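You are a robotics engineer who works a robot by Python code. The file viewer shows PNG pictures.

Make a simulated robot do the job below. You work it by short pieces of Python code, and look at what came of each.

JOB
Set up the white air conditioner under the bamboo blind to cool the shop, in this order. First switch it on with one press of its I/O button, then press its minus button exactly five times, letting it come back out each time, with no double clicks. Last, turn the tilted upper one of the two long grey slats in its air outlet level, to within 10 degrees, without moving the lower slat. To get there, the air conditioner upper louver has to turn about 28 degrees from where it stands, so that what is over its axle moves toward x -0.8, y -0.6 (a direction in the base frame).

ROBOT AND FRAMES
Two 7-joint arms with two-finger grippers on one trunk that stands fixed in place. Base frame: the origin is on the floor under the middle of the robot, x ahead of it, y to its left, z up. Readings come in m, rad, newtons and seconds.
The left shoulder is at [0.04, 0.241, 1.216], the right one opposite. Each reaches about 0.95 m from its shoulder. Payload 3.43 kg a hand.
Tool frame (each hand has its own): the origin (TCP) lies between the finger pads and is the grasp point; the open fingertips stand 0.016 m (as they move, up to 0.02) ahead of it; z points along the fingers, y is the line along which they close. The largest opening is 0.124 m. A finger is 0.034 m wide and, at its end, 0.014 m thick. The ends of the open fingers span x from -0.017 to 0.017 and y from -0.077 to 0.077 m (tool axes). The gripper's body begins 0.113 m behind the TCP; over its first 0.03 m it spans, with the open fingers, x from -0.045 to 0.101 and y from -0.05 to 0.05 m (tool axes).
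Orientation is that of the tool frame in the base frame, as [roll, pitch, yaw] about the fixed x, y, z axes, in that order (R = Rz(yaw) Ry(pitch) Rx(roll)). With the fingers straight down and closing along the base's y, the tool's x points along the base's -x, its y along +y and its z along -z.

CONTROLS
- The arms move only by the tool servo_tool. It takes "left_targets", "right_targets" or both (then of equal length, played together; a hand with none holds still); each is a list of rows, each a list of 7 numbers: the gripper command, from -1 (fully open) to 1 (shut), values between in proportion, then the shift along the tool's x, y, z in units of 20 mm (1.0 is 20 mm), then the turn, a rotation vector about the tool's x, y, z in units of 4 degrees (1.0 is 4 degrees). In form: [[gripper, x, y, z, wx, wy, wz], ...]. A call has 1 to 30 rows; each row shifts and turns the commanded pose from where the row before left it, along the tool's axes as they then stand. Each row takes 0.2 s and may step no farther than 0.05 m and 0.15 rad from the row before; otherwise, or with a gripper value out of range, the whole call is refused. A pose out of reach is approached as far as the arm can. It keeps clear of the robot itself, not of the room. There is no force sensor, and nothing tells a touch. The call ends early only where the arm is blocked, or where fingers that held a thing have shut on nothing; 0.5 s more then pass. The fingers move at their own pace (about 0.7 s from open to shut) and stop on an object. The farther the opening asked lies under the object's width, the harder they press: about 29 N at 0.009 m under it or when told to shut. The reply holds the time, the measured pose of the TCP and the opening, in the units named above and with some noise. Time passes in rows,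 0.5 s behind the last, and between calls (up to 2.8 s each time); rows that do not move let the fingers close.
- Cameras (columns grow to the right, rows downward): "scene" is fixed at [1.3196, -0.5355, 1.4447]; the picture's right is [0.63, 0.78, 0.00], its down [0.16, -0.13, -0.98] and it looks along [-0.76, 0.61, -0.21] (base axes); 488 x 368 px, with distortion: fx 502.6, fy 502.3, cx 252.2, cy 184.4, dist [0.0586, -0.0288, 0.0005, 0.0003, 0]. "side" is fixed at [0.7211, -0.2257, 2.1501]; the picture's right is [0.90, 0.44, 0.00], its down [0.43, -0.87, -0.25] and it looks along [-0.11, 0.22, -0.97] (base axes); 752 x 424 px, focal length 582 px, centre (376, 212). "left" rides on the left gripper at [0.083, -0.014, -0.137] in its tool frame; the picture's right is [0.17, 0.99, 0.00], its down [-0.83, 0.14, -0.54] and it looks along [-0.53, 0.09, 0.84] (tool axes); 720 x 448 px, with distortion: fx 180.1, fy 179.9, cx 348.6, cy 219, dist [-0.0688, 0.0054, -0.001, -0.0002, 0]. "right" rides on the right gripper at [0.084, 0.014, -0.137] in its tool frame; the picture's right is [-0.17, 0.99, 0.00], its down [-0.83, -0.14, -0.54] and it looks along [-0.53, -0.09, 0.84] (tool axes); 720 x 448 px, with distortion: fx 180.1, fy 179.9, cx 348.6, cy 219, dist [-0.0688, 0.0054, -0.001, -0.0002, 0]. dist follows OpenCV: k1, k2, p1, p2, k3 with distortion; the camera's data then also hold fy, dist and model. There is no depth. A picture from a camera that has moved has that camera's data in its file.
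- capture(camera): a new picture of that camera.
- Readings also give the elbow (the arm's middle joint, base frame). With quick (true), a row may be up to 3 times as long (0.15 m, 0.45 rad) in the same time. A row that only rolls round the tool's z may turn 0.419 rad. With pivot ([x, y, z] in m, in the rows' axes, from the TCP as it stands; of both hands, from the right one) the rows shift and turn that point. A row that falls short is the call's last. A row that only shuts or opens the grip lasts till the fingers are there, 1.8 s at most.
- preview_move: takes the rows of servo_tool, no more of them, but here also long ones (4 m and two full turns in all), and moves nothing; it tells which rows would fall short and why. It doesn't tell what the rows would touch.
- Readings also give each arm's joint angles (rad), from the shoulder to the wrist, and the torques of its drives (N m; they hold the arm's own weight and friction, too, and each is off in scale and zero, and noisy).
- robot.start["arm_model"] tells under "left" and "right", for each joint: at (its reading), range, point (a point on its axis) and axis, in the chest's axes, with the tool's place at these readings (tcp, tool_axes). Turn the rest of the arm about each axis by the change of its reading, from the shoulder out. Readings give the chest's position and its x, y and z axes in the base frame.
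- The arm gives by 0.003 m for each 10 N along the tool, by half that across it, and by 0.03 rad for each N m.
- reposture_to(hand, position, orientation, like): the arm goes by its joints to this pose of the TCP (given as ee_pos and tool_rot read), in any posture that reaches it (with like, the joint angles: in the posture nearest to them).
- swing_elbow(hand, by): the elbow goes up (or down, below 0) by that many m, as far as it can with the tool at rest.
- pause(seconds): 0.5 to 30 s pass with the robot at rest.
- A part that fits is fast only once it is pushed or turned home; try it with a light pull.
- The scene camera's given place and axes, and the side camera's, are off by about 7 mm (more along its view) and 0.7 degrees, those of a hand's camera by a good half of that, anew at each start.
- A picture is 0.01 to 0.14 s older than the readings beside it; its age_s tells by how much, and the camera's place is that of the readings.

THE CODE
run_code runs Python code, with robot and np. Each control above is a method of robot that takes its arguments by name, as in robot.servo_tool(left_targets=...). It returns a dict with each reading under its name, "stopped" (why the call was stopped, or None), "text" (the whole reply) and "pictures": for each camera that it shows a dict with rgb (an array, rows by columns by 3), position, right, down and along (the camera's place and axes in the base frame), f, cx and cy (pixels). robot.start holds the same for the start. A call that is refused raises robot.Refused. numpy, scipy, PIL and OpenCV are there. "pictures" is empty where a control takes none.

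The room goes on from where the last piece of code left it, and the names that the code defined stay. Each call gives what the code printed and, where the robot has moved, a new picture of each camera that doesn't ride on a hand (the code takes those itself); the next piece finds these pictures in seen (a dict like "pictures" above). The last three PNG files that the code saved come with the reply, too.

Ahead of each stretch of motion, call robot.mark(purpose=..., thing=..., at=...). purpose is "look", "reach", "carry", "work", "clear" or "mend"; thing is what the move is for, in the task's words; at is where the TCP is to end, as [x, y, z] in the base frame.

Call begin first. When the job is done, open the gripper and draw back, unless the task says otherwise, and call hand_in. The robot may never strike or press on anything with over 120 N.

Request:
begin()

```text
The code runs in /workdir/runs/start0.
time_s: 0.0
left_ee_pos: [0.5607, 0.2414, 1.1221]
left_tool_rot: [-3.14, 0.002, -3.141]
left_opening: 0.1241
left_joint angles: [1.833, 0.738, -1.541, 1.562, 2.555, -2.222, 1.637]
left_joint torques: [17.46, -1.29, 8.54, -0.88, -0.03, -0.02, -0.12]
left_elbow: [0.3208, 0.4648, 1.2911]
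right_ee_pos: [0.3199, -0.1154, 1.3679]
right_tool_rot: [3.14, 0.001, 3.14]
right_opening: 0.1241
right_joint angles: [2.539, 0.56, -1.587, 1.728, -1.573, 2.419, -2.744]
right_joint torques: [13.03, -1.84, 6.28, -5.86, -0.07, 0.05, 0.0]
right_elbow: [0.2281, -0.409, 1.4888]
chest position: [0.0003, 0.0007, 1.2152]
chest axes: [[1.0, 0.0, 0.0], [0.0, 1.0, 0.0], [0.0, 0.0, 1.0]]
at 0 s; pictures: scene, side
```

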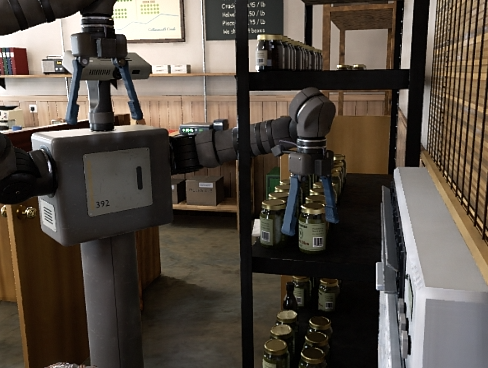

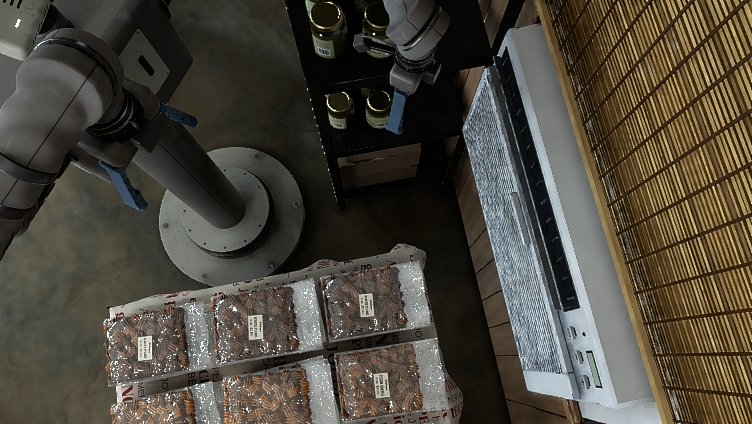

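```python
from PIL import Image
import cv2, json
print(robot.start.keys())
print(robot.start['arm_model'])
P={}
for c in ['scene','side','left','right']:
    r=robot.capture(camera=c)
    P[c]=r['pictures'][c]
    print(c,{k:v for k,v in P[c].items() if k!='rgb'})
def save(img,name,s=1,box=None):
    im=Image.fromarray(img)
    if box: im=im.crop(box)
    im=im.resize((int(im.width*s),int(im.height*s)),Image.LANCZOS)
    im.save(name)
save(P['left']['rgb'],'l.png',2)
save(P['right']['rgb'],'r.png',2)
save(P['side']['rgb'],'s.png',3,(400,0,700,424))
```

```text
dict_keys(['stopped', 'text', 'time_s', 'left_ee_pos', 'left_tool_rot', 'left_opening', 'left_joint angles', 'left_joint torques', 'left_elbow', 'right_ee_pos', 'right_tool_rot', 'right_opening', 'right_joint angles', 'right_joint torques', 'right_elbow', 'chest position', 'chest axes', 'pictures', 'arm_model'])
{'left': {'at': [1.83225, 0.73758, -1.54043, 1.56137, 2.55516, -2.22146, 1.63747], 'range': [[-1.15192, 2.96706], [-0.40143, 2.56563], [-2.56563, 2.56563], [0.03491, 2.51327], [-2.86234, 2.86234], [-2.86234, 2.86234], [-3.00197, 3.00197]], 'point': [[0.04, 0.1683, 0.0], [0.04, 0.2412, 0.0], [0.1186, 0.3151, 0.021], [0.3219, 0.4644, 0.0764], [0.4131, 0.4076, 0.1042], [0.5597, 0.2417, 0.1505], [0.5598, 0.2416, 0.0955]], 'axis': [[0.0, -1.0, 0.0], [-0.2585, 0.0, 0.966], [-0.715, -0.6725, -0.1914], [0.2781, -0.0224, -0.9603], [-0.6482, 0.7334, -0.2048], [-0.8645, 0.0574, 0.4993], [-0.0009, 0.0004, 1.0]], 'slides': [False, False, False, False, False, False, False], 'tcp': [0.56, 0.2416, -0.0945], 'tool_axes': [[-1.0, -0.0007, -0.0009], [-0.0007, 1.0, -0.0004], [0.0009, -0.0004, -1.0]]}, 'right': {'at': [2.53963, 0.56008, -1.5872, 1.72735, -1.57237, 2.4199, -2.74453], 'range': [[-1.15192, 2.96706], [-0.40143, 2.56563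], [-2.56563, 2.56563], [0.03491, 2.51327], [-2.86234, 2.86234], [-2.86234, 2.86234], [-3.00197, 3.00197]], 'point': [[0.04, -0.1684, 0.0], [0.04, -0.2413, 0.0], [0.0927, -0.2996, 0.0767], [0.2255, -0.4094, 0.2692], [0.2669, -0.3238, 0.3263], [0.3202, -0.1157, 0.3974], [0.3202, -0.1156, 0.3424]], 'axis': [[0.0, -1.0, 0.0], [0.8243, 0.0, -0.5662], [0.4797, -0.5313, 0.6983], [-0.8192, 0.0139, 0.5733], [0.2356, 0.9196, 0.3145], [-0.3338, 0.8, -0.4986], [0.0, 0.0019, -1.0]], 'slides': [False, False, False, False, False, False, False], 'tcp': [0.3202, -0.1152, 0.1524], 'tool_axes': [[-1.0, 0.0014, 0.0], [0.0014, 1.0, 0.0019], [0.0, 0.0019, -1.0]]}}
scene {'position': array([ 1.3196, -0.5355,  1.4447]), 'right': array([0.6275, 0.7786, 0.    ]), 'down': array([ 0.1599, -0.1288, -0.9787]), 'along': array([-0.762 ,  0.6141, -0.2053]), 'f': 502.6, 'cx': 252.2, 'cy': 184.4, 'fy': 502.3, 'dist': array([ 0.0586, -0.0288,  0.0005,  0.0003,  0.    ]), 'model': 'radial', 'age_s': 0.038}
side {'position': array([ 0.7211, -0.2257,  2.1501]), 'right': array([0.8959, 0.4442, 0.    ]), 'down': array([ 0.4303, -0.8679, -0.2482]), 'along': array([-0.1103,  0.2224, -0.9687]), 'f': 582.5, 'cx': 376.0, 'cy': 212.0, 'age_s': 0.026}
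left {'position': array([0.4772, 0.2275, 1.2581]), 'right': array([-0.1677,  0.9859, -0.001 ]), 'down': array([0.8292, 0.1416, 0.5407]), 'along': array([ 0.5332,  0.0898, -0.8412]), 'f': 180.1, 'cx': 348.6, 'cy': 219.0, 'fy': 179.9, 'dist': array([-0.0688,  0.0054, -0.001 , -0.0002,  0.    ]), 'model': 'radial', 'age_s': 0.029}
right {'position': array([ 0.2362, -0.1013,  1.5043]), 'right': array([0.1655, 0.9862, 0.0014]), 'down': array([ 0.8313, -0.1403,  0.5379]), 'along': array([ 0.5307, -0.0879, -0.843 ]), 'f': 180.1, 'cx': 348.6, 'cy': 219.0, 'fy': 179.9, 'dist': array([-0.0688,  0.0054, -0.001 , -0.0002,  0.    ]), 'model': 'radial', 'age_s': 0.033}
at 0 s; pictures: l.png, r.png, s.png
```

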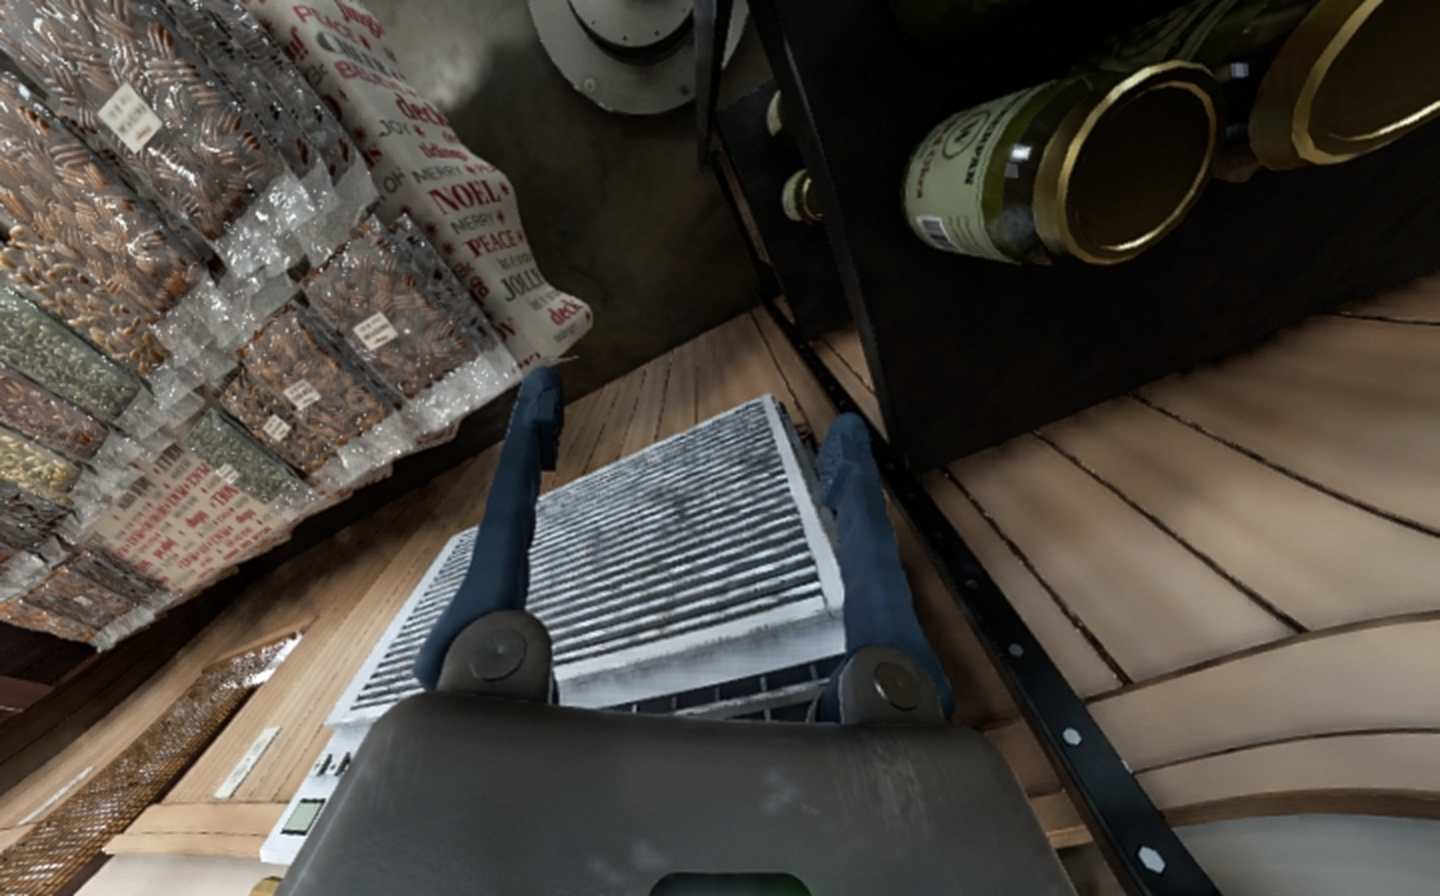

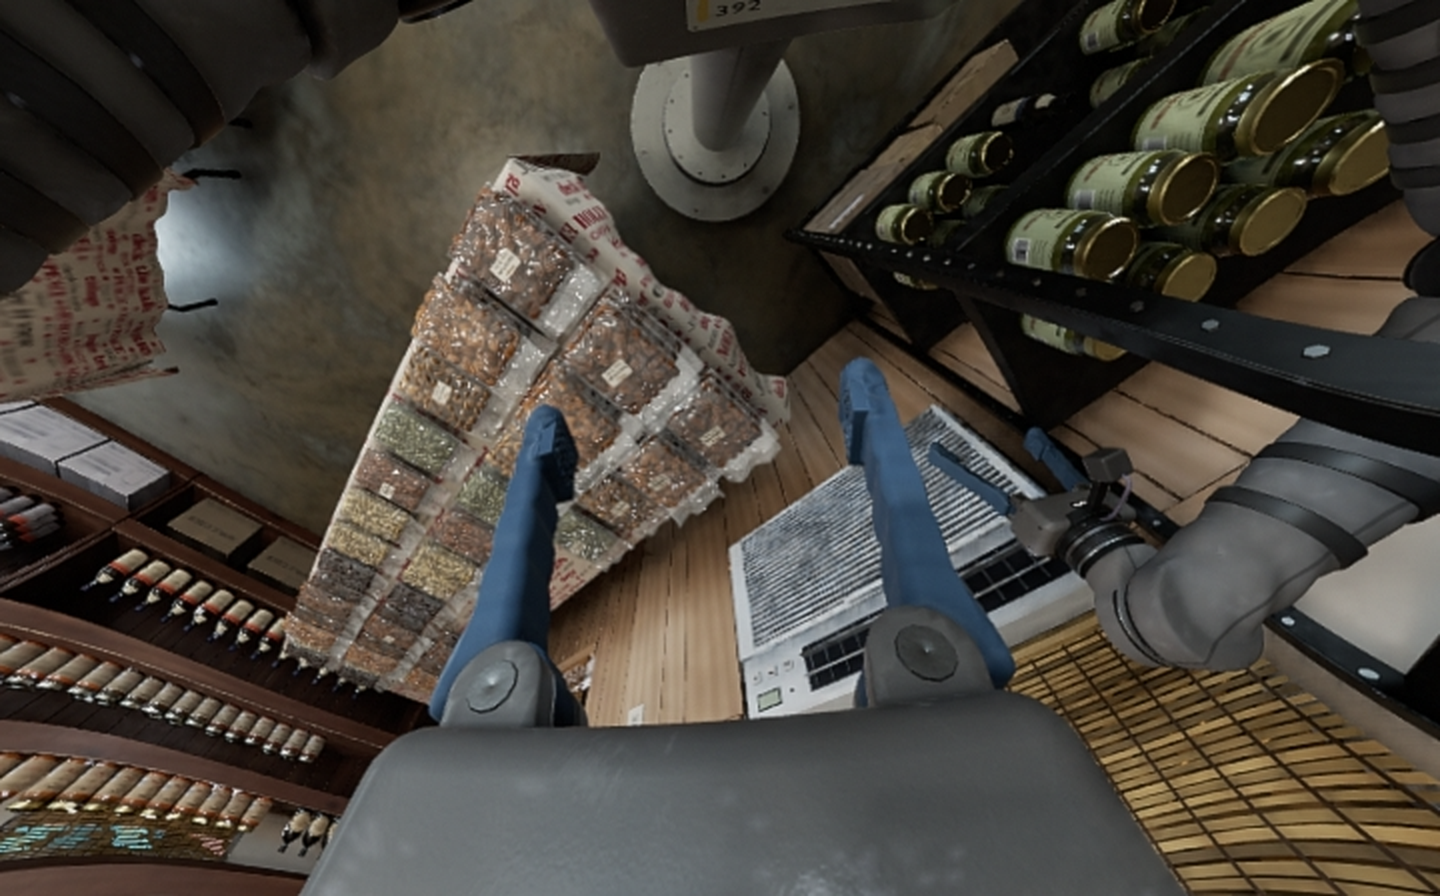

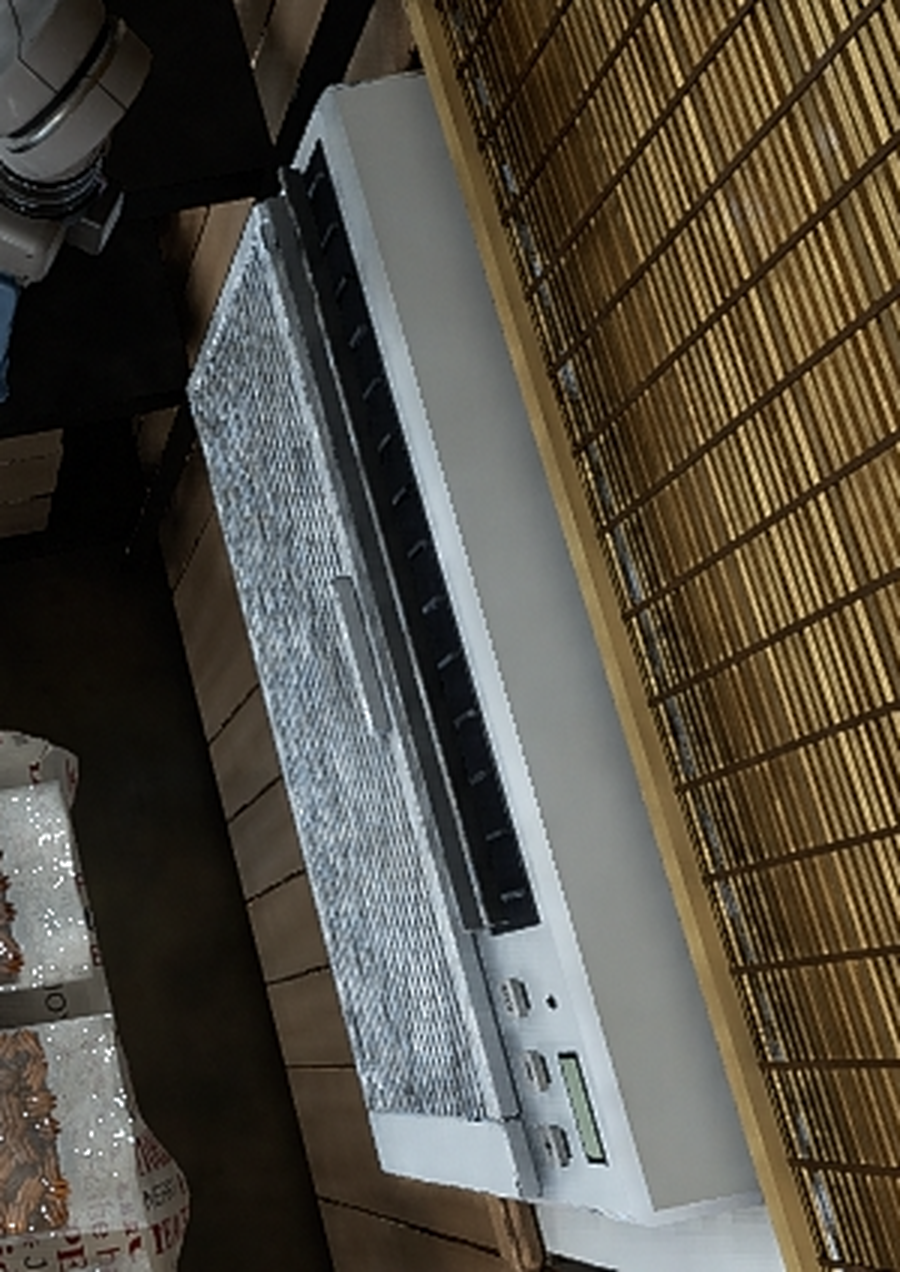

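```python
def grid_save(img,name,box,s,step=10,gamma=1.0):
    from PIL import ImageDraw
    a=(255*(img/255.)**gamma).astype(np.uint8)
    im=Image.fromarray(a).crop(box)
    im=im.resize((int(im.width*s),int(im.height*s)),Image.BICUBIC)
    d=ImageDraw.Draw(im)
    for x in range((box[0]//step+1)*step,box[2],step):
        X=(x-box[0]+.5)*s
        d.line([(X,0),(X,8)],fill=(255,255,0)); d.text((X+2,8),str(x),fill=(255,255,0))
    for y in range((box[1]//step+1)*step,box[3],step):
        Y=(y-box[1]+.5)*s
        d.line([(0,Y),(8,Y)],fill=(255,255,0)); d.text((10,Y-4),str(y),fill=(255,255,0))
    im.save(name)
def avg(c,n=8):
    ps=[robot.capture(camera=c)['pictures'][c] for i in range(n)]
    p=dict(ps[-1]); p['rgb']=np.mean([q['rgb'].astype(float) for q in ps],0).round().astype(np.uint8)
    for k in ['position','right','down','along']: p[k]=np.mean([q[k] for q in ps],0)
    return p
for c in P: P[c]=avg(c)
grid_save(P['side']['rgb'],'s.png',(520,280,660,424),7)
grid_save(P['scene']['rgb'],'sc.png',(350,155,488,368),6,gamma=.7)
grid_save(P['right']['rgb'],'r.png',(350,260,470,370),9)
print(robot.capture(camera='side')['text'])
```

```text
taken
at 0 s; pictures: s.png, sc.png, r.png
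```

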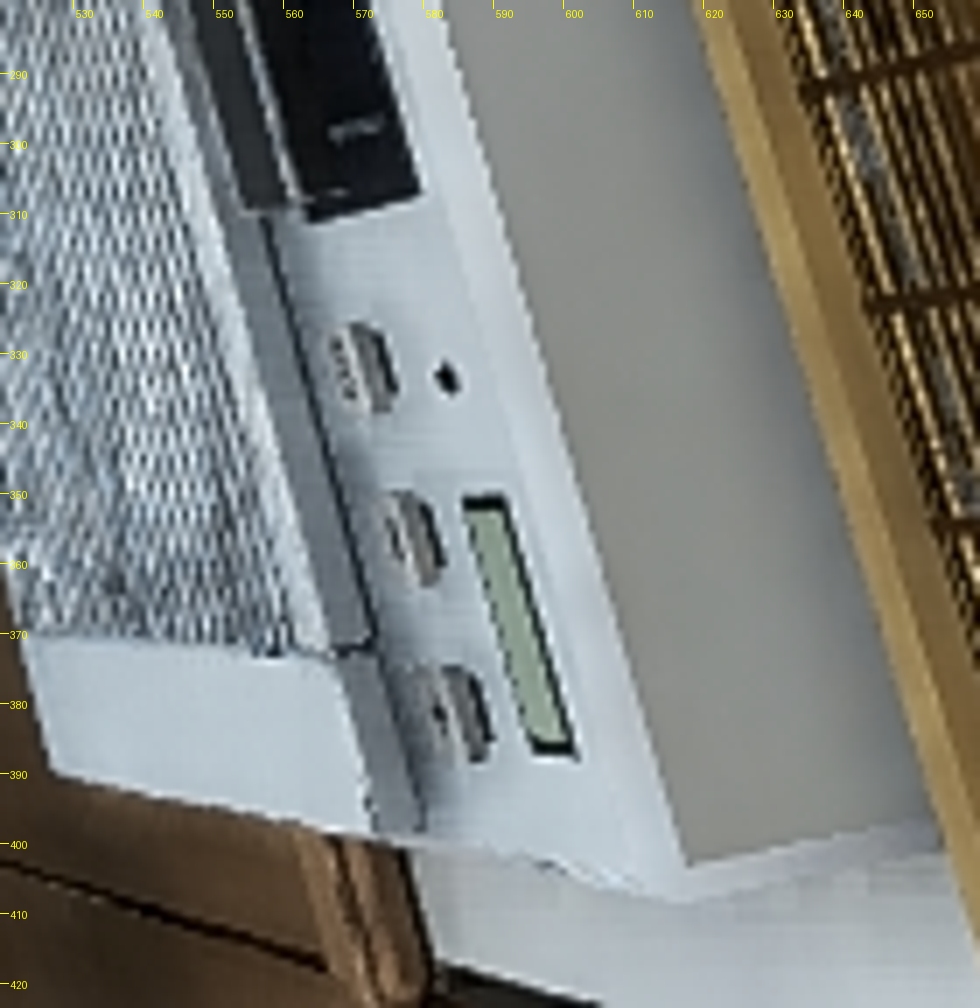

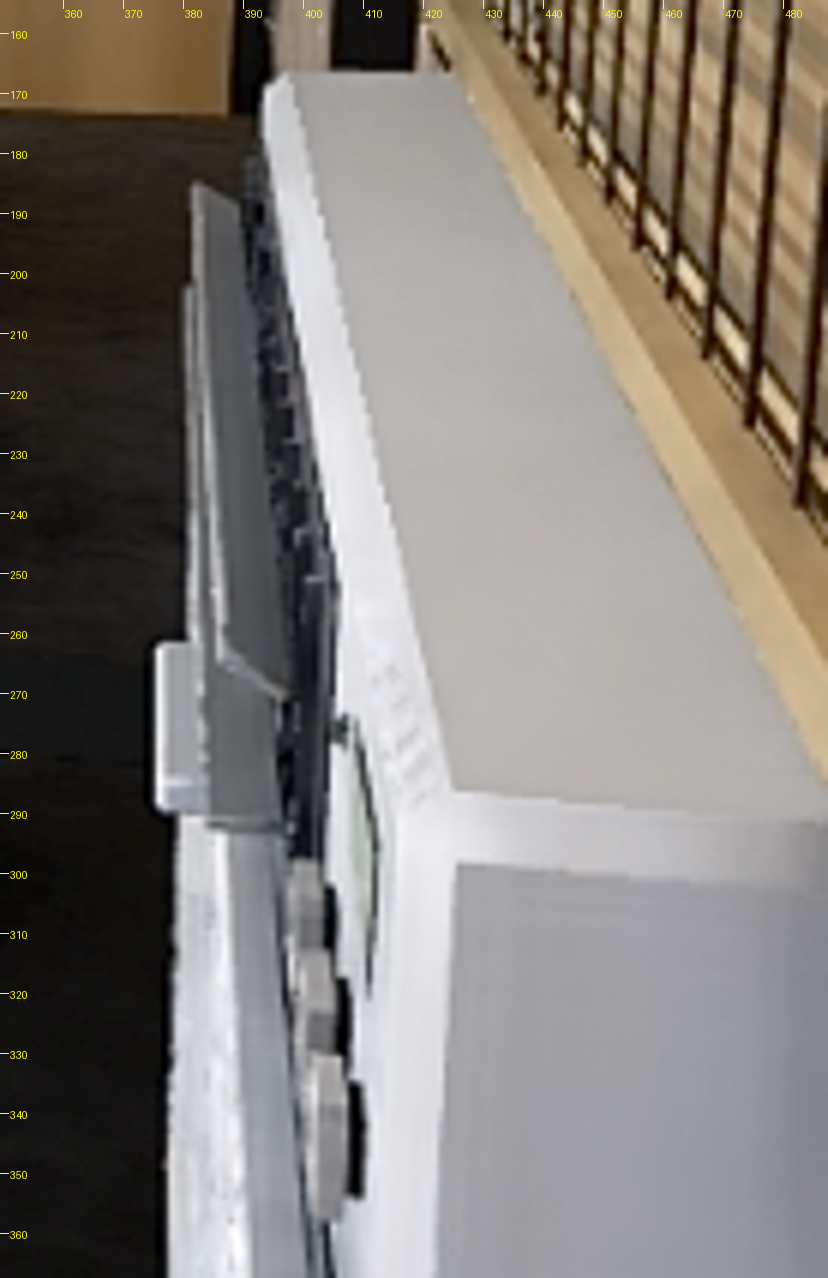

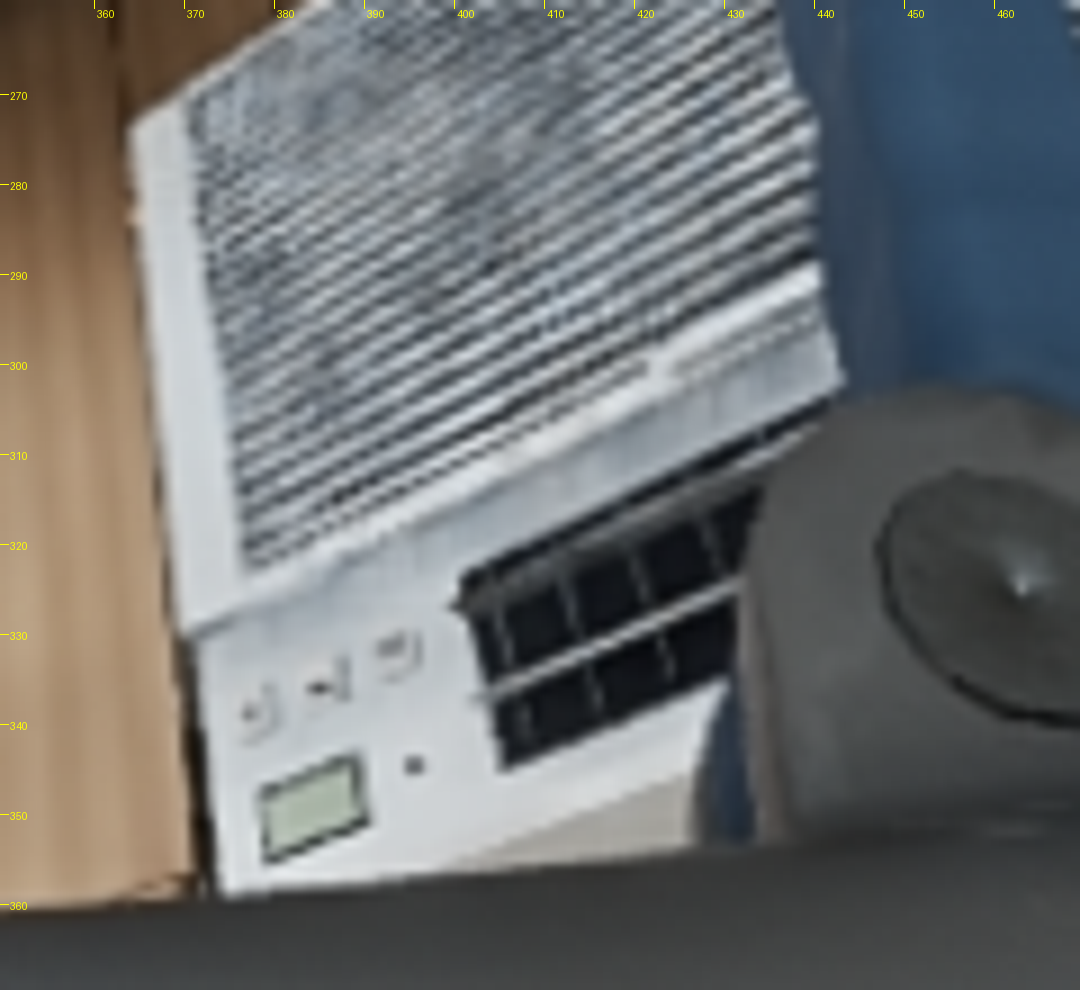

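```python
from scipy.spatial.transform import Rotation as Rot
from scipy.optimize import least_squares
def Kof(p): return np.array([[p['f'],0,p['cx']],[0,p.get('fy',p['f']),p['cy']],[0,0,1]]), np.array(p.get('dist',np.zeros(5)),float)
def Rc(p): return np.array([p['right'],p['down'],p['along']]).T
def ray(p,uv):
    K,D=Kof(p)
    q=cv2.undistortPointsIter(np.array([[uv]],float),K,D,None,None,(3,100,1e-10))[0,0]
    d=Rc(p)@np.array([q[0],q[1],1]); return np.array(p['position']),d/np.linalg.norm(d)
def proj(p,X):
    K,D=Kof(p); X=np.atleast_2d(X).astype(float)
    Y=(X-p['position'])@Rc(p)
    return cv2.projectPoints(Y,np.zeros(3),np.zeros(3),K,D)[0][:,0]
def tri(obs):
    A=np.zeros((3,3));b=np.zeros(3)
    for p,uv in obs:
        o,d=ray(p,uv);M=np.eye(3)-np.outer(d,d);A+=M;b+=M@o
    X=np.linalg.solve(A,b)
    return X,[ (proj(p,X)[0]-uv).round(1) for p,uv in obs]
np.set_printoptions(precision=4,suppress=True,linewidth=160)
S,C,Rr,L=P['side'],P['scene'],P['right'],P['left']
F={
'io':[(S,(568.7,332)),(Rr,(393.2,331.3)),(C,(398.3,306))],
'minus':[(S,(576,356.5)),(Rr,(385,335.6)),(C,(400,323))],
'plus':[(S,(582.5,381.5)),(Rr,(377.3,338.8)),(C,(402,344))],
'led':[(S,(583,333.3)),(Rr,(395.5,344.5)),(C,(406,276))],
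'slat_up_near_out':[(S,(560.5,309.5)),(Rr,(402,337.3)),(C,(386.3,263.5))],
'slat_lo_near_out':[(S,(554,309.5)),(Rr,(399.3,326.5)),(C,(384,291.5))],
'slat_up_far_out':[(S,(494,56.5)),(C,(382,185))],
'outlet_near_top':[(S,(579.5,307)),(Rr,(405.3,345.2)),(C,(405.5,251))],
'top_near':[(S,(617.7,403)),(C,(425,286.3))],
'top_far':[(S,(511.5,29)),(C,(397.5,166.5))],
'grille_bot_near':[(S,(526.5,390)),(Rr,(363.7,273.8))],
'grille_bot_far':[(S,(462.7,130)),(Rr,(466.5,202)),(L,(385,197))],
}
X={}
for k,o in F.items():
    X[k],e=tri(o);print(k,X[k],e)
```

```text
io [ 0.9859 -0.0457  1.1732] [array([0.3, 1.8]), array([1.6, 0.7]), array([-3.4,  2.1])]
minus [ 1.0115 -0.0782  1.1735] [array([0.4, 2.7]), array([1.6, 0.2]), array([-3.4,  0.9])]
plus [ 1.0365 -0.1103  1.1713] [array([0.6, 3.2]), array([ 1.6, -0.1]), array([-3.6, -0. ])]
led [ 0.9954 -0.0461  1.2161] [array([0.3, 2.3]), array([1.4, 0.3]), array([-2.6,  1.1])]
slat_up_near_out [ 0.9508 -0.0237  1.212 ] [array([0.9, 0.6]), array([0.9, 0.6]), array([-2.8,  1.7])]
slat_lo_near_out [ 0.9497 -0.0229  1.1737] [array([-0.1,  1.8]), array([1.5, 0.6]), array([-2.2,  1.5])]
slat_up_far_out [0.6771 0.3338 1.2237] [array([ 0.7, -0.3]), array([-0.6,  0.2])]
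outlet_near_top [ 0.971  -0.0138  1.2321] [array([0.3, 2.1]), array([1.6, 0.7]), array([-2.7,  1.8])]
top_near [ 1.0675 -0.1202  1.2485] [array([ 0.6, -0.2]), array([-1. ,  0.3])]
top_far [0.685  0.3732 1.2602] [array([ 0.7, -0.3]), array([-0.6,  0.2])]
grille_bot_near [ 1.0404 -0.1418  0.8246] [array([-1.9,  2.9]), array([1.3, 0.1])]
grille_bot_far [0.6692 0.3586 0.8162] [array([0.2, 1.1]), array([ 0.9, -0. ]), array([-0.4, -0.6])]
at 0 s; pictures: none, as the robot has not moved
```

```python
AM=robot.start['arm_model']
CH=np.array([0,0,1.216])
def fk(hand,q,full=False):
    m=AM[hand]; T=np.eye(4); pts=[]
    for i in range(7):
        a=np.array(m['axis'][i]);a=a/np.linalg.norm(a);p=np.array(m['point'][i])
        pts.append(T[:3,:3]@p+T[:3,3]+CH)
        R=Rot.from_rotvec(a*(q[i]-m['at'][i])).as_matrix()
        M=np.eye(4);M[:3,:3]=R;M[:3,3]=p-R@p
        T=T@M
    pos=T[:3,:3]@np.array(m['tcp'])+T[:3,3]+CH
    R=T[:3,:3]@np.array(m['tool_axes']).T
    return (pos,R,np.array(pts)) if full else (pos,R)
st=robot.start
def pose(r,h): return np.array(r[h+'_ee_pos']),Rot.from_euler('xyz',r[h+'_tool_rot']).as_matrix()
def rows_to(p0,R0,p1,R1,g,n=None,ds=0.04,da=0.13,g0=None):
    rv=Rot.from_matrix(R0.T@R1).as_rotvec()
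    if n is None: n=int(max(1,np.ceil(np.linalg.norm(p1-p0)/ds),np.ceil(np.linalg.norm(rv)/da)))
    rows=[];R=R0
    for i in range(n):
        d=R.T@(p1-p0)/n
        gg=g if g0 is None else g0+(g-g0)*(i+1)/n
        rows.append([gg,*(d/0.02),*(rv/n/np.radians(4))])
        R=R@Rot.from_rotvec(rv/n).as_matrix()
    return [[float(v) for v in r] for r in rows]
def frame(z,xh):
    z=np.array(z,float);z/=np.linalg.norm(z);x=np.array(xh,float);x=x-z*(x@z);x/=np.linalg.norm(x)
    return np.array([x,np.cross(z,x),z]).T
from scipy.optimize import minimize
sh=np.array([0.04,-0.2413,1.216])
rng=np.array(AM['right']['range'])
res=minimize(lambda q:-np.linalg.norm(fk('right',q)[0]-sh),AM['right']['at'],bounds=rng);print(res.fun,res.x)
nin=np.array([0.794,0.608,0])
p0,R0=pose(st,'right')
for k in ['io','minus']:
  for z in [nin,X[k]-sh]:
    R1=frame(z,[0,0,1])
    r=robot.preview_move(right_targets=rows_to(p0,R0,X[k]-R1[:,2]*0.018,R1,1,n=10))
    print(k,R1[:,2],r['text'])
```

```text
-0.9467071288916463 [ 2.5396  0.5601 -1.587   0.174  -2.8623  0.0998 -2.7441]
io [0.794 0.608 0.   ] right hand would fall short: row 9, 10 (row 9: the arm is stretched; short by 0.004 m and 0.017 rad; no clear posture reaches the last pose from here)
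io [ 0.9783  0.2024 -0.0442] every row is in reach
minus [0.794 0.608 0.   ] right hand would fall short: row 9, 10 (row 9: the arm is stretched; short by 0.059 m and 0.227 rad; no clear posture reaches the last pose from here)
minus [ 0.9853  0.1654 -0.0431] right hand would fall short: row 10 (row 10: the arm is stretched; short by 0.023 m and 0.105 rad; no clear posture reaches the last pose from here)
at 0 s; pictures: scene, side
```

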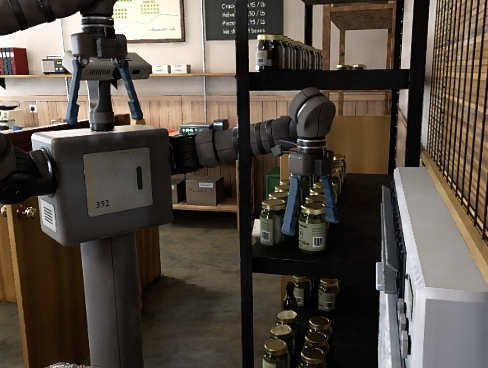

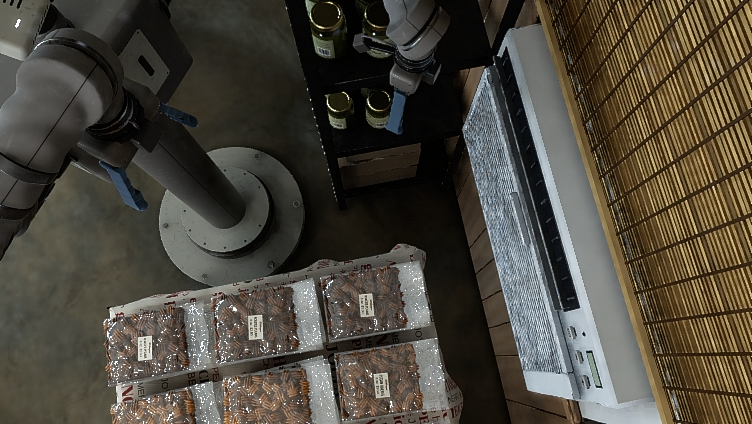

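```python
grid_save(S['rgb'],'a.png',(80,70,440,300),4,20,.7)
grid_save(C['rgb'],'b.png',(30,20,370,260),4,20,.7)
grid_save(L['rgb'],'c.png',(110,170,470,448),4,20,.7)
```

```text
at 0 s; pictures: a.png, b.png, c.png
```

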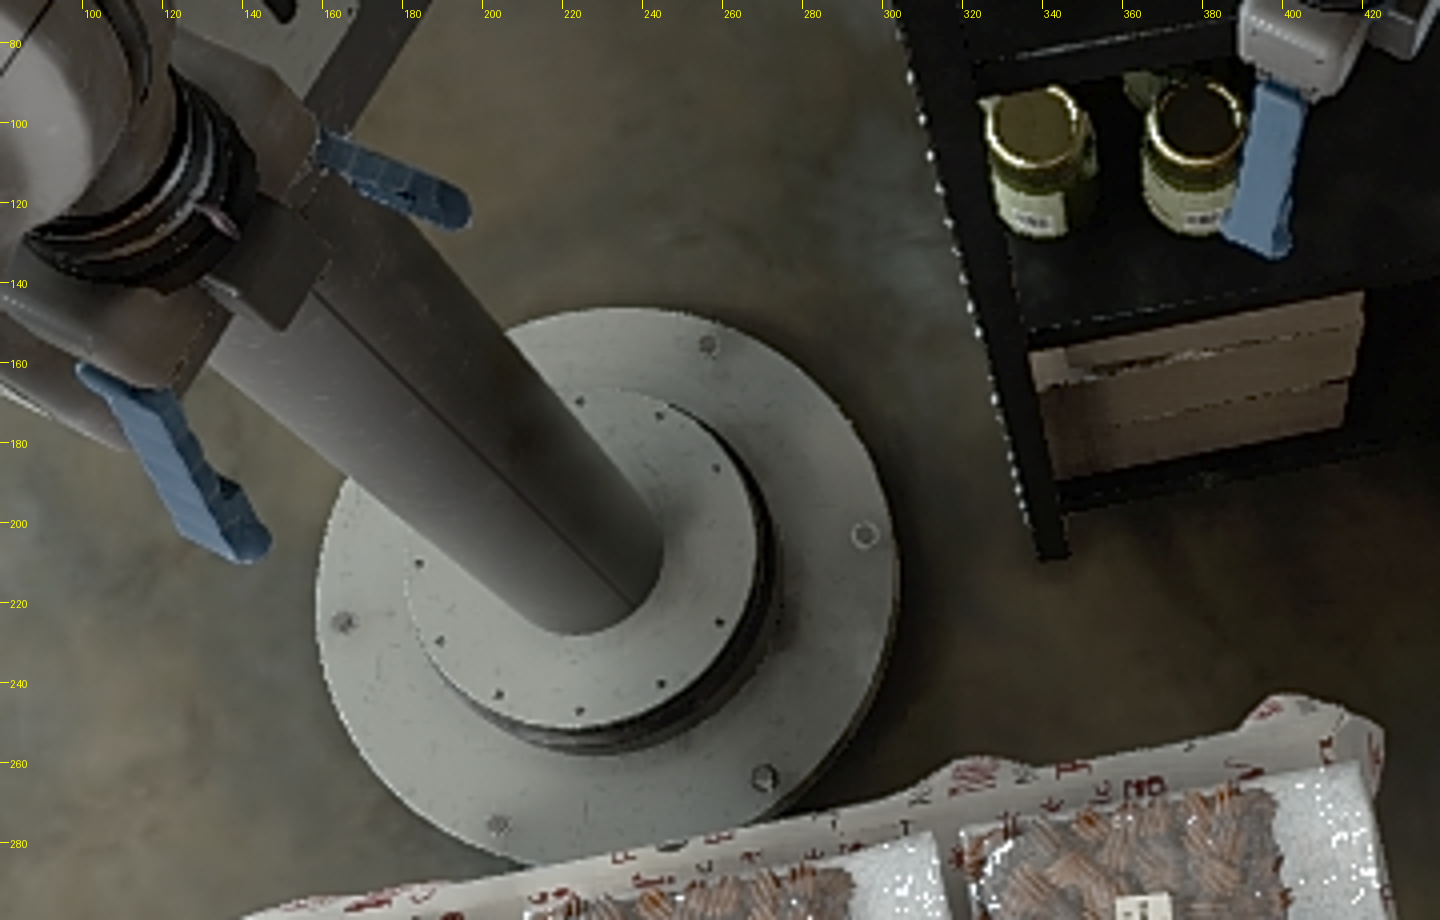

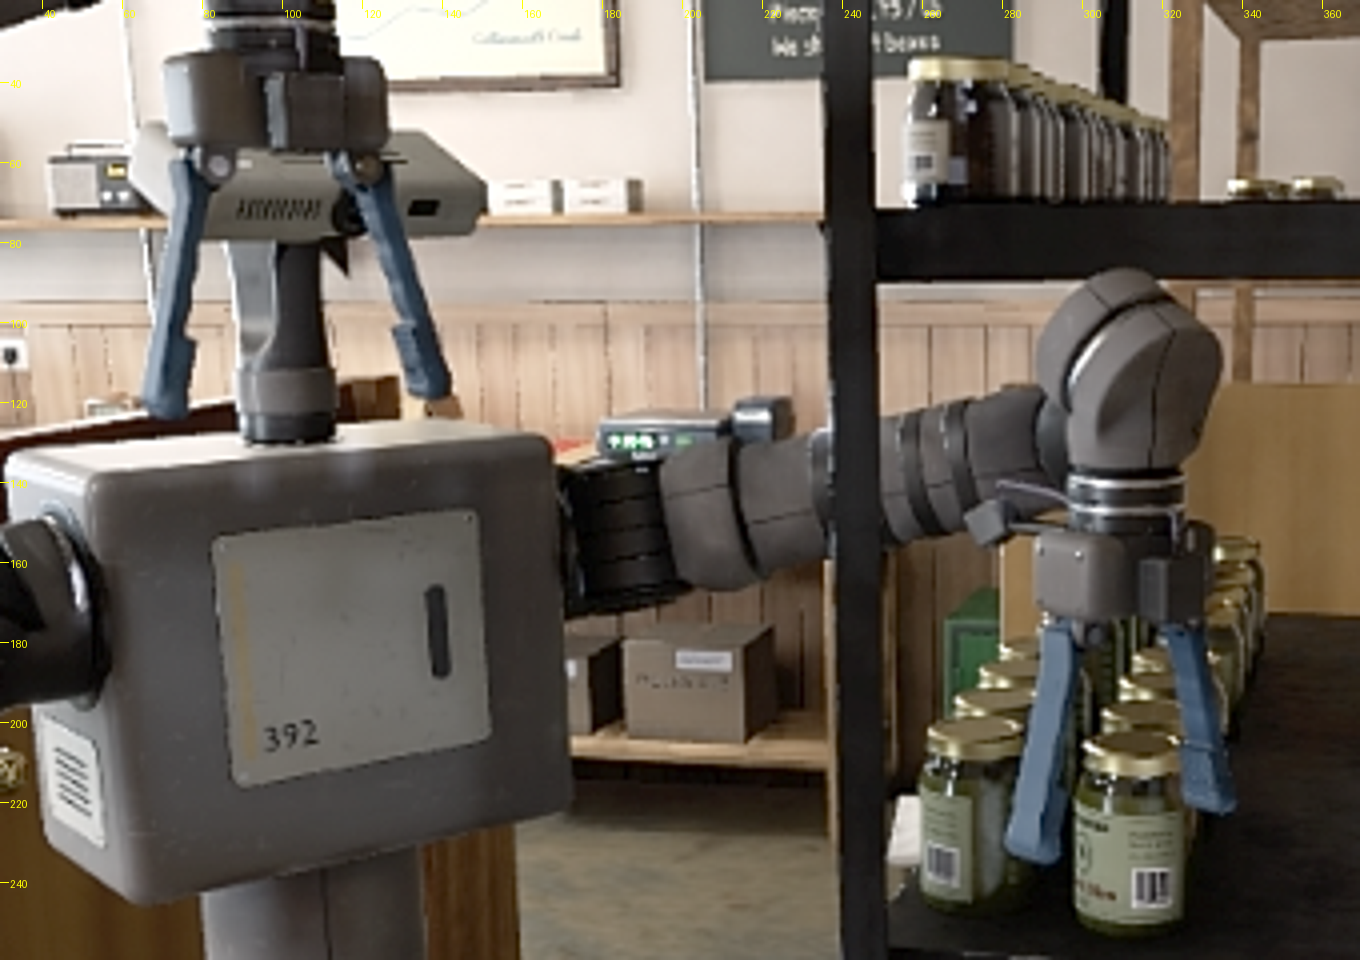

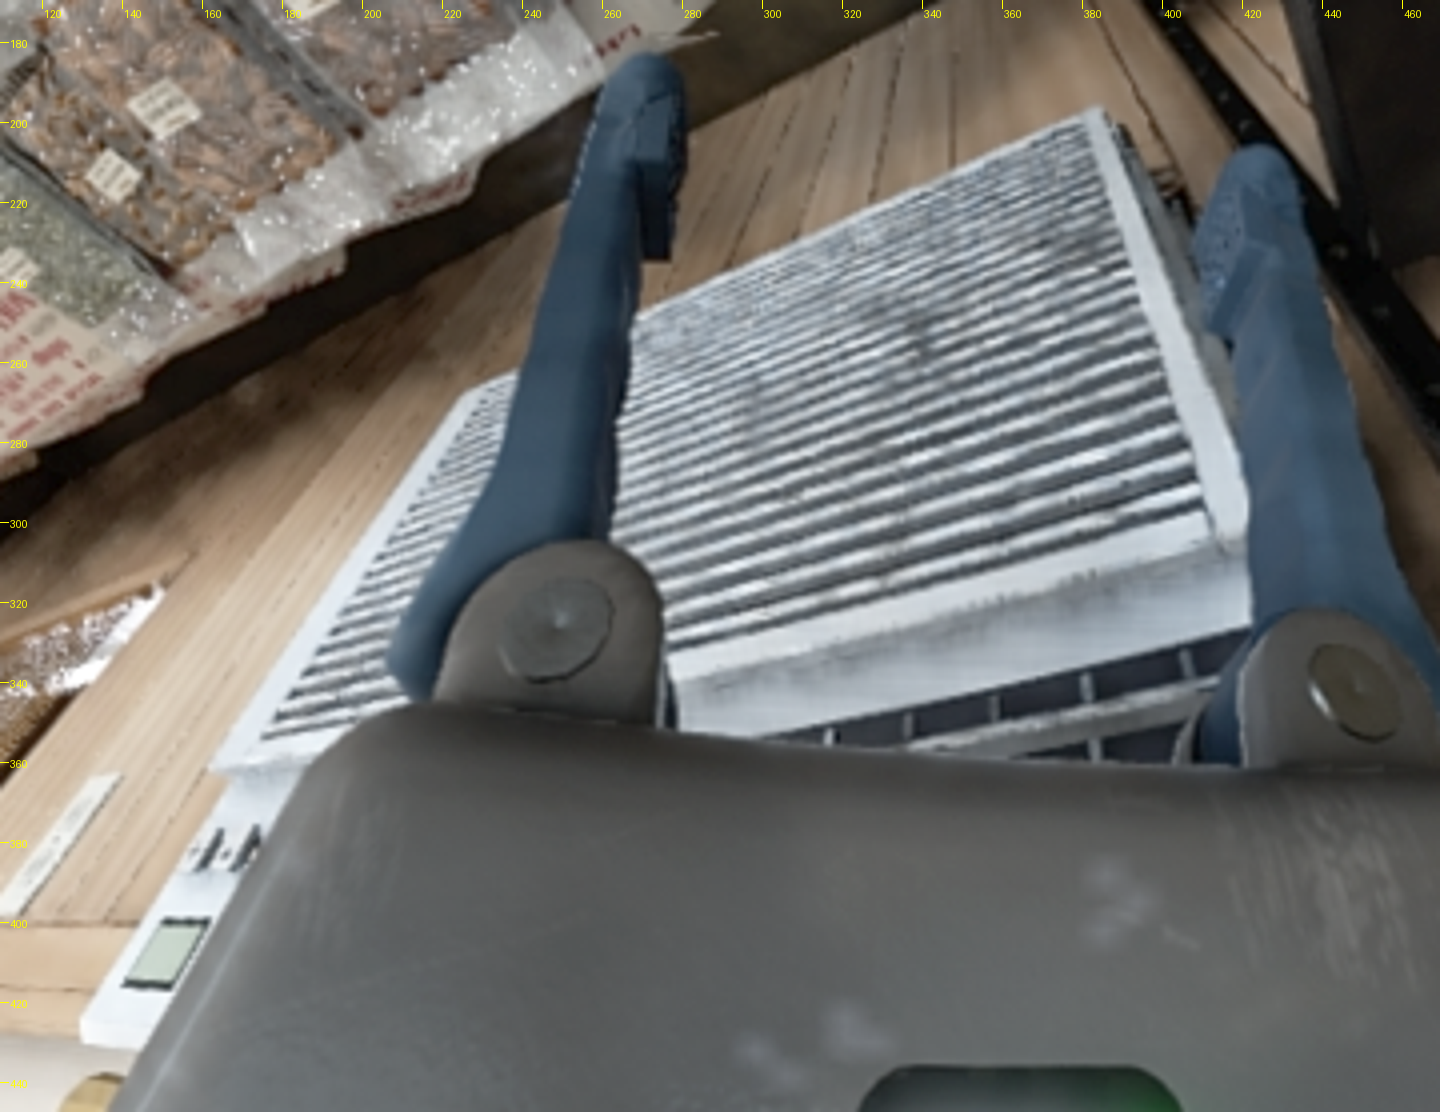

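```python
for h in ['left','right']:
    p,R=pose(st,h)
    for sy in [-1,1]:
        T=p+R@np.array([0,sy*0.0695,0.014])
        print(h,sy,T,'side',proj(S,T),'scene',proj(C,T),'L',proj(L,T),'R',proj(Rr,T))
for z in [0,0.02,0.04]: print(proj(S,[0,0,z]),proj(Rr,[0,0,z]),proj(L,[0,0,z]))
grid_save(Rr['rgb'],'a.png',(200,0,420,260),5,20,.8)
grid_save(L['rgb'],'b.png',(30,0,400,240),4,20,.8)
grid_save(S['rgb'],'c.png',(100,240,470,424),4,20,.8)
```

```text
left -1 [0.5608 0.1719 1.1082] side [[393.2149 130.8168]] scene [[286.9015 238.7356]] L [[274.8102 197.9128]] R [[465.4445 225.589 ]]
left 1 [0.5607 0.3109 1.108 ] side [[424.0795  71.7405]] scene [[331.0665 227.1741]] L [[416.9447 218.8426]] R [[513.8873 218.376 ]]
right -1 [ 0.3198 -0.1849  1.3538] side [[134.8797 204.6098]] scene [[ 72.0551 125.4687]] L [[623.2819 317.2997]] R [[279.9061 219.2384]]
right 1 [ 0.32   -0.0459  1.354 ] side [[185.7065 122.752 ]] scene [[137.4198 121.8654]] L [[552.5595 316.8086]] R [[421.672  198.7381]]
[[232.3117 219.2349]] [[357.4244  65.2334]] [[319.4224  -6.6439]]
[[231.0424 217.9803]] [[357.5581  64.6274]] [[318.8543  -8.7635]]
[[229.7504 216.7035]] [[357.6957  64.0037]] [[318.2642 -10.9632]]
at 0 s; pictures: a.png, b.png, c.png
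```

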